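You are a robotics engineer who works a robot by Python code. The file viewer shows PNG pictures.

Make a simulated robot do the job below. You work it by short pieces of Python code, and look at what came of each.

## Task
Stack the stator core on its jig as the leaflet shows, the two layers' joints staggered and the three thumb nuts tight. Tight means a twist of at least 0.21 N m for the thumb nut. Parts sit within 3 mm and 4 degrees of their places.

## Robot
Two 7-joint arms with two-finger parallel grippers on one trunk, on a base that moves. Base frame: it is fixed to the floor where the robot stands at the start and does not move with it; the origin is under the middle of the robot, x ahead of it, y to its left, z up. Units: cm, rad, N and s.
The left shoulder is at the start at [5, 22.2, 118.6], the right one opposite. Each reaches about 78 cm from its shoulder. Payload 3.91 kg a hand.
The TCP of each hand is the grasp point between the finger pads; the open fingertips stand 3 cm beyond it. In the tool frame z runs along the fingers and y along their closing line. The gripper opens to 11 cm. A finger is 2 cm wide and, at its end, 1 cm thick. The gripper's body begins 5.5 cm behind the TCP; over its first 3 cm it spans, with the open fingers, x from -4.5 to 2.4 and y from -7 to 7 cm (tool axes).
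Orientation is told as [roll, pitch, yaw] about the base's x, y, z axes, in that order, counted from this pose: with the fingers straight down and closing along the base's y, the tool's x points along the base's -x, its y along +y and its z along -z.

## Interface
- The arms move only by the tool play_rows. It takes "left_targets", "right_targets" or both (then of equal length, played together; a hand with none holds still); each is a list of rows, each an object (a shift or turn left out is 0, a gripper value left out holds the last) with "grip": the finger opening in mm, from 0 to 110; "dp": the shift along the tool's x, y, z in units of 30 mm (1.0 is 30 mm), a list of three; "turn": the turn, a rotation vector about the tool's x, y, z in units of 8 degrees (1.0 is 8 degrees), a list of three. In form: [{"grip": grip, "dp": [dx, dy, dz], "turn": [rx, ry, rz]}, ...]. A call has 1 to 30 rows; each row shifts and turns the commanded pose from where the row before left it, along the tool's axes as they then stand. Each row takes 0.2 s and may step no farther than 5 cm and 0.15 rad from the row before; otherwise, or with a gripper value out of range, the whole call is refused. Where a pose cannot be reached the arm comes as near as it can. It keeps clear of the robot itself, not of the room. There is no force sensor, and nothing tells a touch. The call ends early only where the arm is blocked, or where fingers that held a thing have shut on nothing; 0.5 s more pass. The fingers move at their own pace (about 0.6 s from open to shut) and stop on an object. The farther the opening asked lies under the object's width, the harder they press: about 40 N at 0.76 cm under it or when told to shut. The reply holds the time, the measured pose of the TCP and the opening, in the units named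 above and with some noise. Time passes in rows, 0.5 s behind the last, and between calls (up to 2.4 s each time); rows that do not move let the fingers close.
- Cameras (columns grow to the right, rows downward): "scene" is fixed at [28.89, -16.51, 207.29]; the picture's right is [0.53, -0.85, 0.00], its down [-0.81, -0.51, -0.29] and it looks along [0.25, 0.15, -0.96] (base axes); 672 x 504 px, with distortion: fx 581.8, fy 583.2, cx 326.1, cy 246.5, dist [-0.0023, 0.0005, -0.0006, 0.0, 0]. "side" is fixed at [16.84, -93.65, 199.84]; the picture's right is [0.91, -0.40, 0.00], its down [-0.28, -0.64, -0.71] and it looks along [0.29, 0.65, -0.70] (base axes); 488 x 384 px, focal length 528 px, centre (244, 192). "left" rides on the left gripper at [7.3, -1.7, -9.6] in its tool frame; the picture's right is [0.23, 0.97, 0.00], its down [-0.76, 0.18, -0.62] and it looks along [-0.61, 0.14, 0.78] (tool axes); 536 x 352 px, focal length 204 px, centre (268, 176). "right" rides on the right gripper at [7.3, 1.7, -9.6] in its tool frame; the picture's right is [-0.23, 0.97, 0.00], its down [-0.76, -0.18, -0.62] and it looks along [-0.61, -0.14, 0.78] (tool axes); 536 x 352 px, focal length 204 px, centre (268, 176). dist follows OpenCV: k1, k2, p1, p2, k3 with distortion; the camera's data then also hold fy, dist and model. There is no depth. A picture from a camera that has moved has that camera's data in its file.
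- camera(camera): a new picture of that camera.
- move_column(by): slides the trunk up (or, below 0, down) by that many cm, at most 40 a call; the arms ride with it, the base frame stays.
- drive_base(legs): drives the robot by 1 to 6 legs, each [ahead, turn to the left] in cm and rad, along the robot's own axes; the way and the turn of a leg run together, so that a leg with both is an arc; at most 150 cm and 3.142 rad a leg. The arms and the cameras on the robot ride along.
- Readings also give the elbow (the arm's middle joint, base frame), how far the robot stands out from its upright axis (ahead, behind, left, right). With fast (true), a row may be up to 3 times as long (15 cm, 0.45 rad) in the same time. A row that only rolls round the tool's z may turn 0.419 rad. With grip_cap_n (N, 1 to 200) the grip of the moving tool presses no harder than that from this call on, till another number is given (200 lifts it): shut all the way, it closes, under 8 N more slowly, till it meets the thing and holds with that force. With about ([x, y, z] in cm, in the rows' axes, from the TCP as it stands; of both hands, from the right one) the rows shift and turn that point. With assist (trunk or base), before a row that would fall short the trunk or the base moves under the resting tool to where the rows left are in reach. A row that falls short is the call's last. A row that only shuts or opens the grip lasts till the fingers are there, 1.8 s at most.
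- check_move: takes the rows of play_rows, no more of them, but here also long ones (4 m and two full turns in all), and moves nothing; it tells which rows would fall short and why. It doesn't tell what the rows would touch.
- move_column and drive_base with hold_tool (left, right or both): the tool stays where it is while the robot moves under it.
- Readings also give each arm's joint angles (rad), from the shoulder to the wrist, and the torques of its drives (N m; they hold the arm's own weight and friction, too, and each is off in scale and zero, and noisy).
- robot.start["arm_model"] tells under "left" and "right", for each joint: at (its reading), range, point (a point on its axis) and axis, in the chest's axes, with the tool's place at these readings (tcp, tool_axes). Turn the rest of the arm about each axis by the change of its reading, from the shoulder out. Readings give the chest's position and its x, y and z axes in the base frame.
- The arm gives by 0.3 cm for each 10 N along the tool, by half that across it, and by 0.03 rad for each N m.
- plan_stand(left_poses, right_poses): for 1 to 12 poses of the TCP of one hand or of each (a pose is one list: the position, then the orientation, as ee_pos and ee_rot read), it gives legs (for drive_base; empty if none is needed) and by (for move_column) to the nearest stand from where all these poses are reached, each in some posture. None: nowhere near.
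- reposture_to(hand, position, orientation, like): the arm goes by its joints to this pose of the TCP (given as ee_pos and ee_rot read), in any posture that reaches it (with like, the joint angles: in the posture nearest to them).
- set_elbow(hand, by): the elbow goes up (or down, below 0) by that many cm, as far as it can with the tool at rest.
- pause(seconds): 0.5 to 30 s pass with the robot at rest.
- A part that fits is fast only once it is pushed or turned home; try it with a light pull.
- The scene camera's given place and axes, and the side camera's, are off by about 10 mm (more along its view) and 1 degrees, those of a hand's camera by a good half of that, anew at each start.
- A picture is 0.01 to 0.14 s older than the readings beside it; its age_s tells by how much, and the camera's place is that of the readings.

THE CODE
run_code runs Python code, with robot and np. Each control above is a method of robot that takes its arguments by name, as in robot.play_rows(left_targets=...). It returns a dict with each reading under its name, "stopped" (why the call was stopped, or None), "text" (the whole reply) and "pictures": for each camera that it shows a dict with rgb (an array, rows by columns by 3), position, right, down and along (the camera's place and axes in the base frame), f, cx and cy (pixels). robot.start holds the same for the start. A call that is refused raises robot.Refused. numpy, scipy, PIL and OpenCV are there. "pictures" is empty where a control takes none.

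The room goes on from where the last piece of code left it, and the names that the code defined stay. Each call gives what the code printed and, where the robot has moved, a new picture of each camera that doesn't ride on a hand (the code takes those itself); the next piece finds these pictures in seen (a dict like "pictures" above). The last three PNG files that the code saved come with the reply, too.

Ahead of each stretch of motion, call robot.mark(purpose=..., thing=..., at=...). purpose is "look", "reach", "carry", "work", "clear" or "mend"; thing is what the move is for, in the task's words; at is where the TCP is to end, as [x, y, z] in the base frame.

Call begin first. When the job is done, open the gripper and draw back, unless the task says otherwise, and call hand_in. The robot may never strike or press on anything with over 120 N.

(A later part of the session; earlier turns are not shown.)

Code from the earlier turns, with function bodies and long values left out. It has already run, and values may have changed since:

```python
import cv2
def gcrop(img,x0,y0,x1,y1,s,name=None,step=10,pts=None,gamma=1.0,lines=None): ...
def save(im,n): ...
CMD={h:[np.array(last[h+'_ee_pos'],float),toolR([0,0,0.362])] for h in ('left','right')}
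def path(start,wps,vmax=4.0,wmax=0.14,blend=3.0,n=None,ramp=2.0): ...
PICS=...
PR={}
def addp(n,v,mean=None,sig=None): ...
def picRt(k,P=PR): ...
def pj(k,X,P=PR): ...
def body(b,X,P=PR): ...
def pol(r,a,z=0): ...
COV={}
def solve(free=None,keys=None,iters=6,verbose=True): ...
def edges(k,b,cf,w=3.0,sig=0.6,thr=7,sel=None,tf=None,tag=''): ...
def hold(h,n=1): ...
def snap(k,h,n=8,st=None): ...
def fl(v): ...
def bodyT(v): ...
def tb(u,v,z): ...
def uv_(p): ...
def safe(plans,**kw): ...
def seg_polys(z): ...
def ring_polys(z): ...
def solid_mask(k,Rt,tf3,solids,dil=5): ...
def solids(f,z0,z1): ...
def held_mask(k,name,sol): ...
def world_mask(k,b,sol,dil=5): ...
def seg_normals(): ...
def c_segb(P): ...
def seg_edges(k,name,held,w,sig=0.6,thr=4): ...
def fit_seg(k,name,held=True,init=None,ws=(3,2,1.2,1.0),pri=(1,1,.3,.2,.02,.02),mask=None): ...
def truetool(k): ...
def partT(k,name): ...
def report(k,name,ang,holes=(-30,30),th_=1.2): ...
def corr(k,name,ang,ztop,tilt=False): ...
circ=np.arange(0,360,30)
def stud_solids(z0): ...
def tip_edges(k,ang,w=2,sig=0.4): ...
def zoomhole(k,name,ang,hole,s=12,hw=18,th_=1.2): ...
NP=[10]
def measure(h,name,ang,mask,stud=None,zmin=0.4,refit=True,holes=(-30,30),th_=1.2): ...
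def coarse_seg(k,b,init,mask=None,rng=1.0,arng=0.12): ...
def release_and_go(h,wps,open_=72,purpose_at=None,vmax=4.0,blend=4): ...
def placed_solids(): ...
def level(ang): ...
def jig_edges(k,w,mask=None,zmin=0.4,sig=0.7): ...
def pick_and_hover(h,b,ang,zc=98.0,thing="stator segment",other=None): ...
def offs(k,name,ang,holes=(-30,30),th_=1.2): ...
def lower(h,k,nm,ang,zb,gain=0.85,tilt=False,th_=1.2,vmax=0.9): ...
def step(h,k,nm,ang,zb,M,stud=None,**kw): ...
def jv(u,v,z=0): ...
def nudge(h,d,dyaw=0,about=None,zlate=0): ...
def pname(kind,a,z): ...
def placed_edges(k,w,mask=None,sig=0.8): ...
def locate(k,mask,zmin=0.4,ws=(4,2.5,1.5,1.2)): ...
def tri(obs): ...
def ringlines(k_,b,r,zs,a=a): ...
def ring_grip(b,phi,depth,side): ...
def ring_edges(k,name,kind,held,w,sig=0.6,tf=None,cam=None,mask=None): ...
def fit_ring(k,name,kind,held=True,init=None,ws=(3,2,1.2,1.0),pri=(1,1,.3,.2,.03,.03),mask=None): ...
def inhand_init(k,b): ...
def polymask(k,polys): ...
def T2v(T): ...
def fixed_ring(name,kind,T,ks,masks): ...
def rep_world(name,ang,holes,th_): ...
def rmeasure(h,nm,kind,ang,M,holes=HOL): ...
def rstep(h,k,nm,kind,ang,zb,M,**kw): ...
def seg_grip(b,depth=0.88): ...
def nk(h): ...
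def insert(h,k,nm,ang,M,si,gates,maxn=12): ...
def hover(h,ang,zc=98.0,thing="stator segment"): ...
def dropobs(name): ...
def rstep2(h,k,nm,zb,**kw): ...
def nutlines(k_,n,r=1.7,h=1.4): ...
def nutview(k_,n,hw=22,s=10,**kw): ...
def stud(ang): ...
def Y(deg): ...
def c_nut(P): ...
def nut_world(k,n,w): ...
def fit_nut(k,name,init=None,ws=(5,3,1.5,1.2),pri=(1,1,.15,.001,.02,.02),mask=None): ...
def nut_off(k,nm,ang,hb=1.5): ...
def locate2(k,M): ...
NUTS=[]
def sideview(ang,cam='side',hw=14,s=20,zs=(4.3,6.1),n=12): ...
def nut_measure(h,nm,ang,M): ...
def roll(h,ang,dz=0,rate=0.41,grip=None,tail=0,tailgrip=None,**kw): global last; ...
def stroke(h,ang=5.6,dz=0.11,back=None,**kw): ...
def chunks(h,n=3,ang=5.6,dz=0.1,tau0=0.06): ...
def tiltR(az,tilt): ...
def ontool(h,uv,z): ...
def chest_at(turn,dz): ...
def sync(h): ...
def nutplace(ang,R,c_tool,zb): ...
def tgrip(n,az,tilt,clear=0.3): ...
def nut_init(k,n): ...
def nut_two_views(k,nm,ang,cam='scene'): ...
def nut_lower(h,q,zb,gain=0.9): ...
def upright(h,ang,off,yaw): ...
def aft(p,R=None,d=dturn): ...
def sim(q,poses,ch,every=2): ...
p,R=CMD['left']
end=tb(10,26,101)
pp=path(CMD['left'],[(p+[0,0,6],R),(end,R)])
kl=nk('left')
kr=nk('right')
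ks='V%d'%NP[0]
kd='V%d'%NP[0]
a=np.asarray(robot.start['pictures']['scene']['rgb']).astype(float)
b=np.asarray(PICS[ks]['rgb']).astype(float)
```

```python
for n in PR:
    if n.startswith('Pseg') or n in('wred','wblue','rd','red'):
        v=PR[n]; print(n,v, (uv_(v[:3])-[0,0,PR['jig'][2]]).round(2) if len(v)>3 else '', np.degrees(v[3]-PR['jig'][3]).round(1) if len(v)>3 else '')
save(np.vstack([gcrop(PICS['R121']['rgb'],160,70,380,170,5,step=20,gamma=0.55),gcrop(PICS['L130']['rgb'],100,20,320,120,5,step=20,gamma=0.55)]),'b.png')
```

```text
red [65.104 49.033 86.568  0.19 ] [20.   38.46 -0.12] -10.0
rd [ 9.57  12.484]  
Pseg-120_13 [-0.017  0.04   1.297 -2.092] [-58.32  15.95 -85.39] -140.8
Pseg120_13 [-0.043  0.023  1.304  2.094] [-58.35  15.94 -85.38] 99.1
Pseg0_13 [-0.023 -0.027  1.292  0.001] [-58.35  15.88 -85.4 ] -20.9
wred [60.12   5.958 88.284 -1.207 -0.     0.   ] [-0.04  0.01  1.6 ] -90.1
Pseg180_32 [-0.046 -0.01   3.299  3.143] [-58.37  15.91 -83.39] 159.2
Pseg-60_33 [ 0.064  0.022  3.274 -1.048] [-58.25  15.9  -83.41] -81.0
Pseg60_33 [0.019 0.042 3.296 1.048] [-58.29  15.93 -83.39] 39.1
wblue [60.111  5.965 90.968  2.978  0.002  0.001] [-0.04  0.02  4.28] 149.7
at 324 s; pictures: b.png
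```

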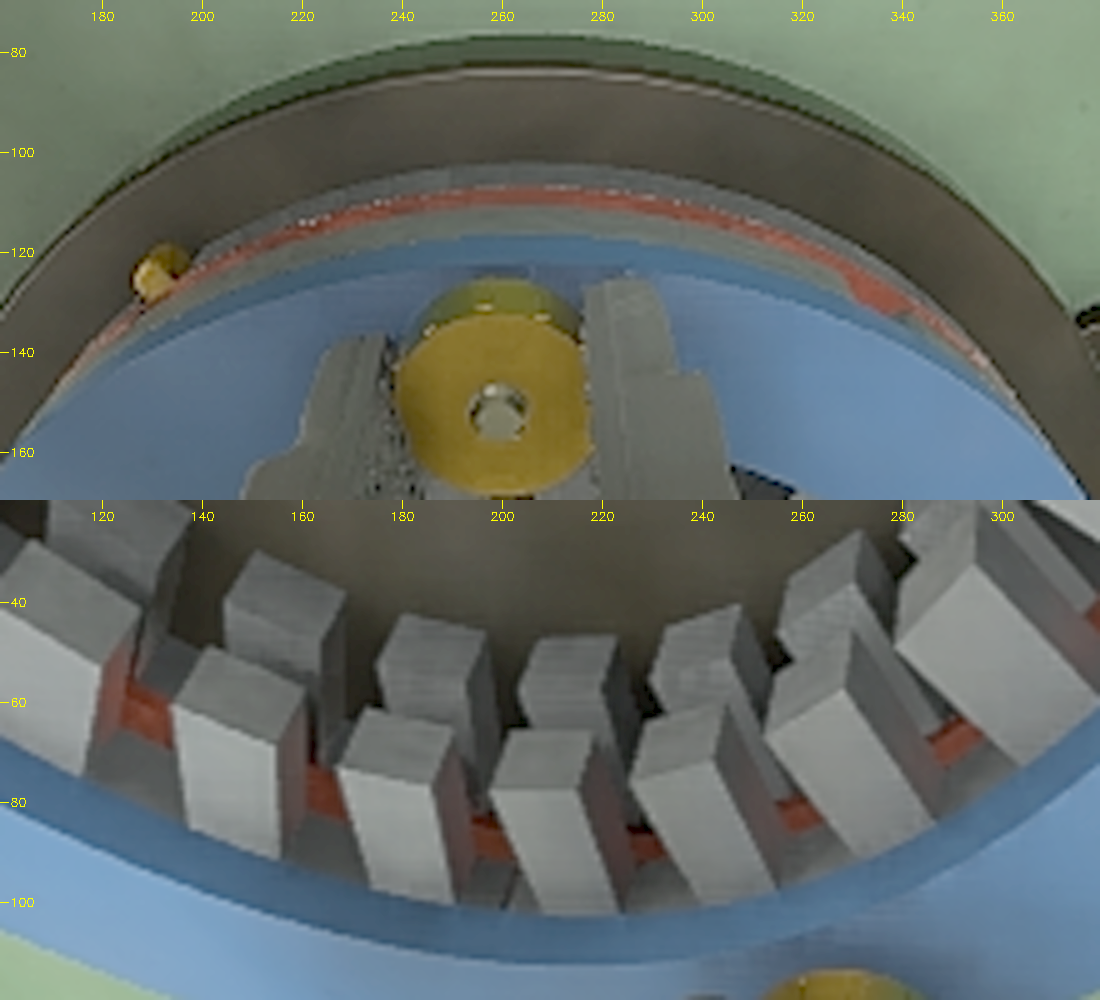

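Request:
hand_in()

```text
Handed in.
```

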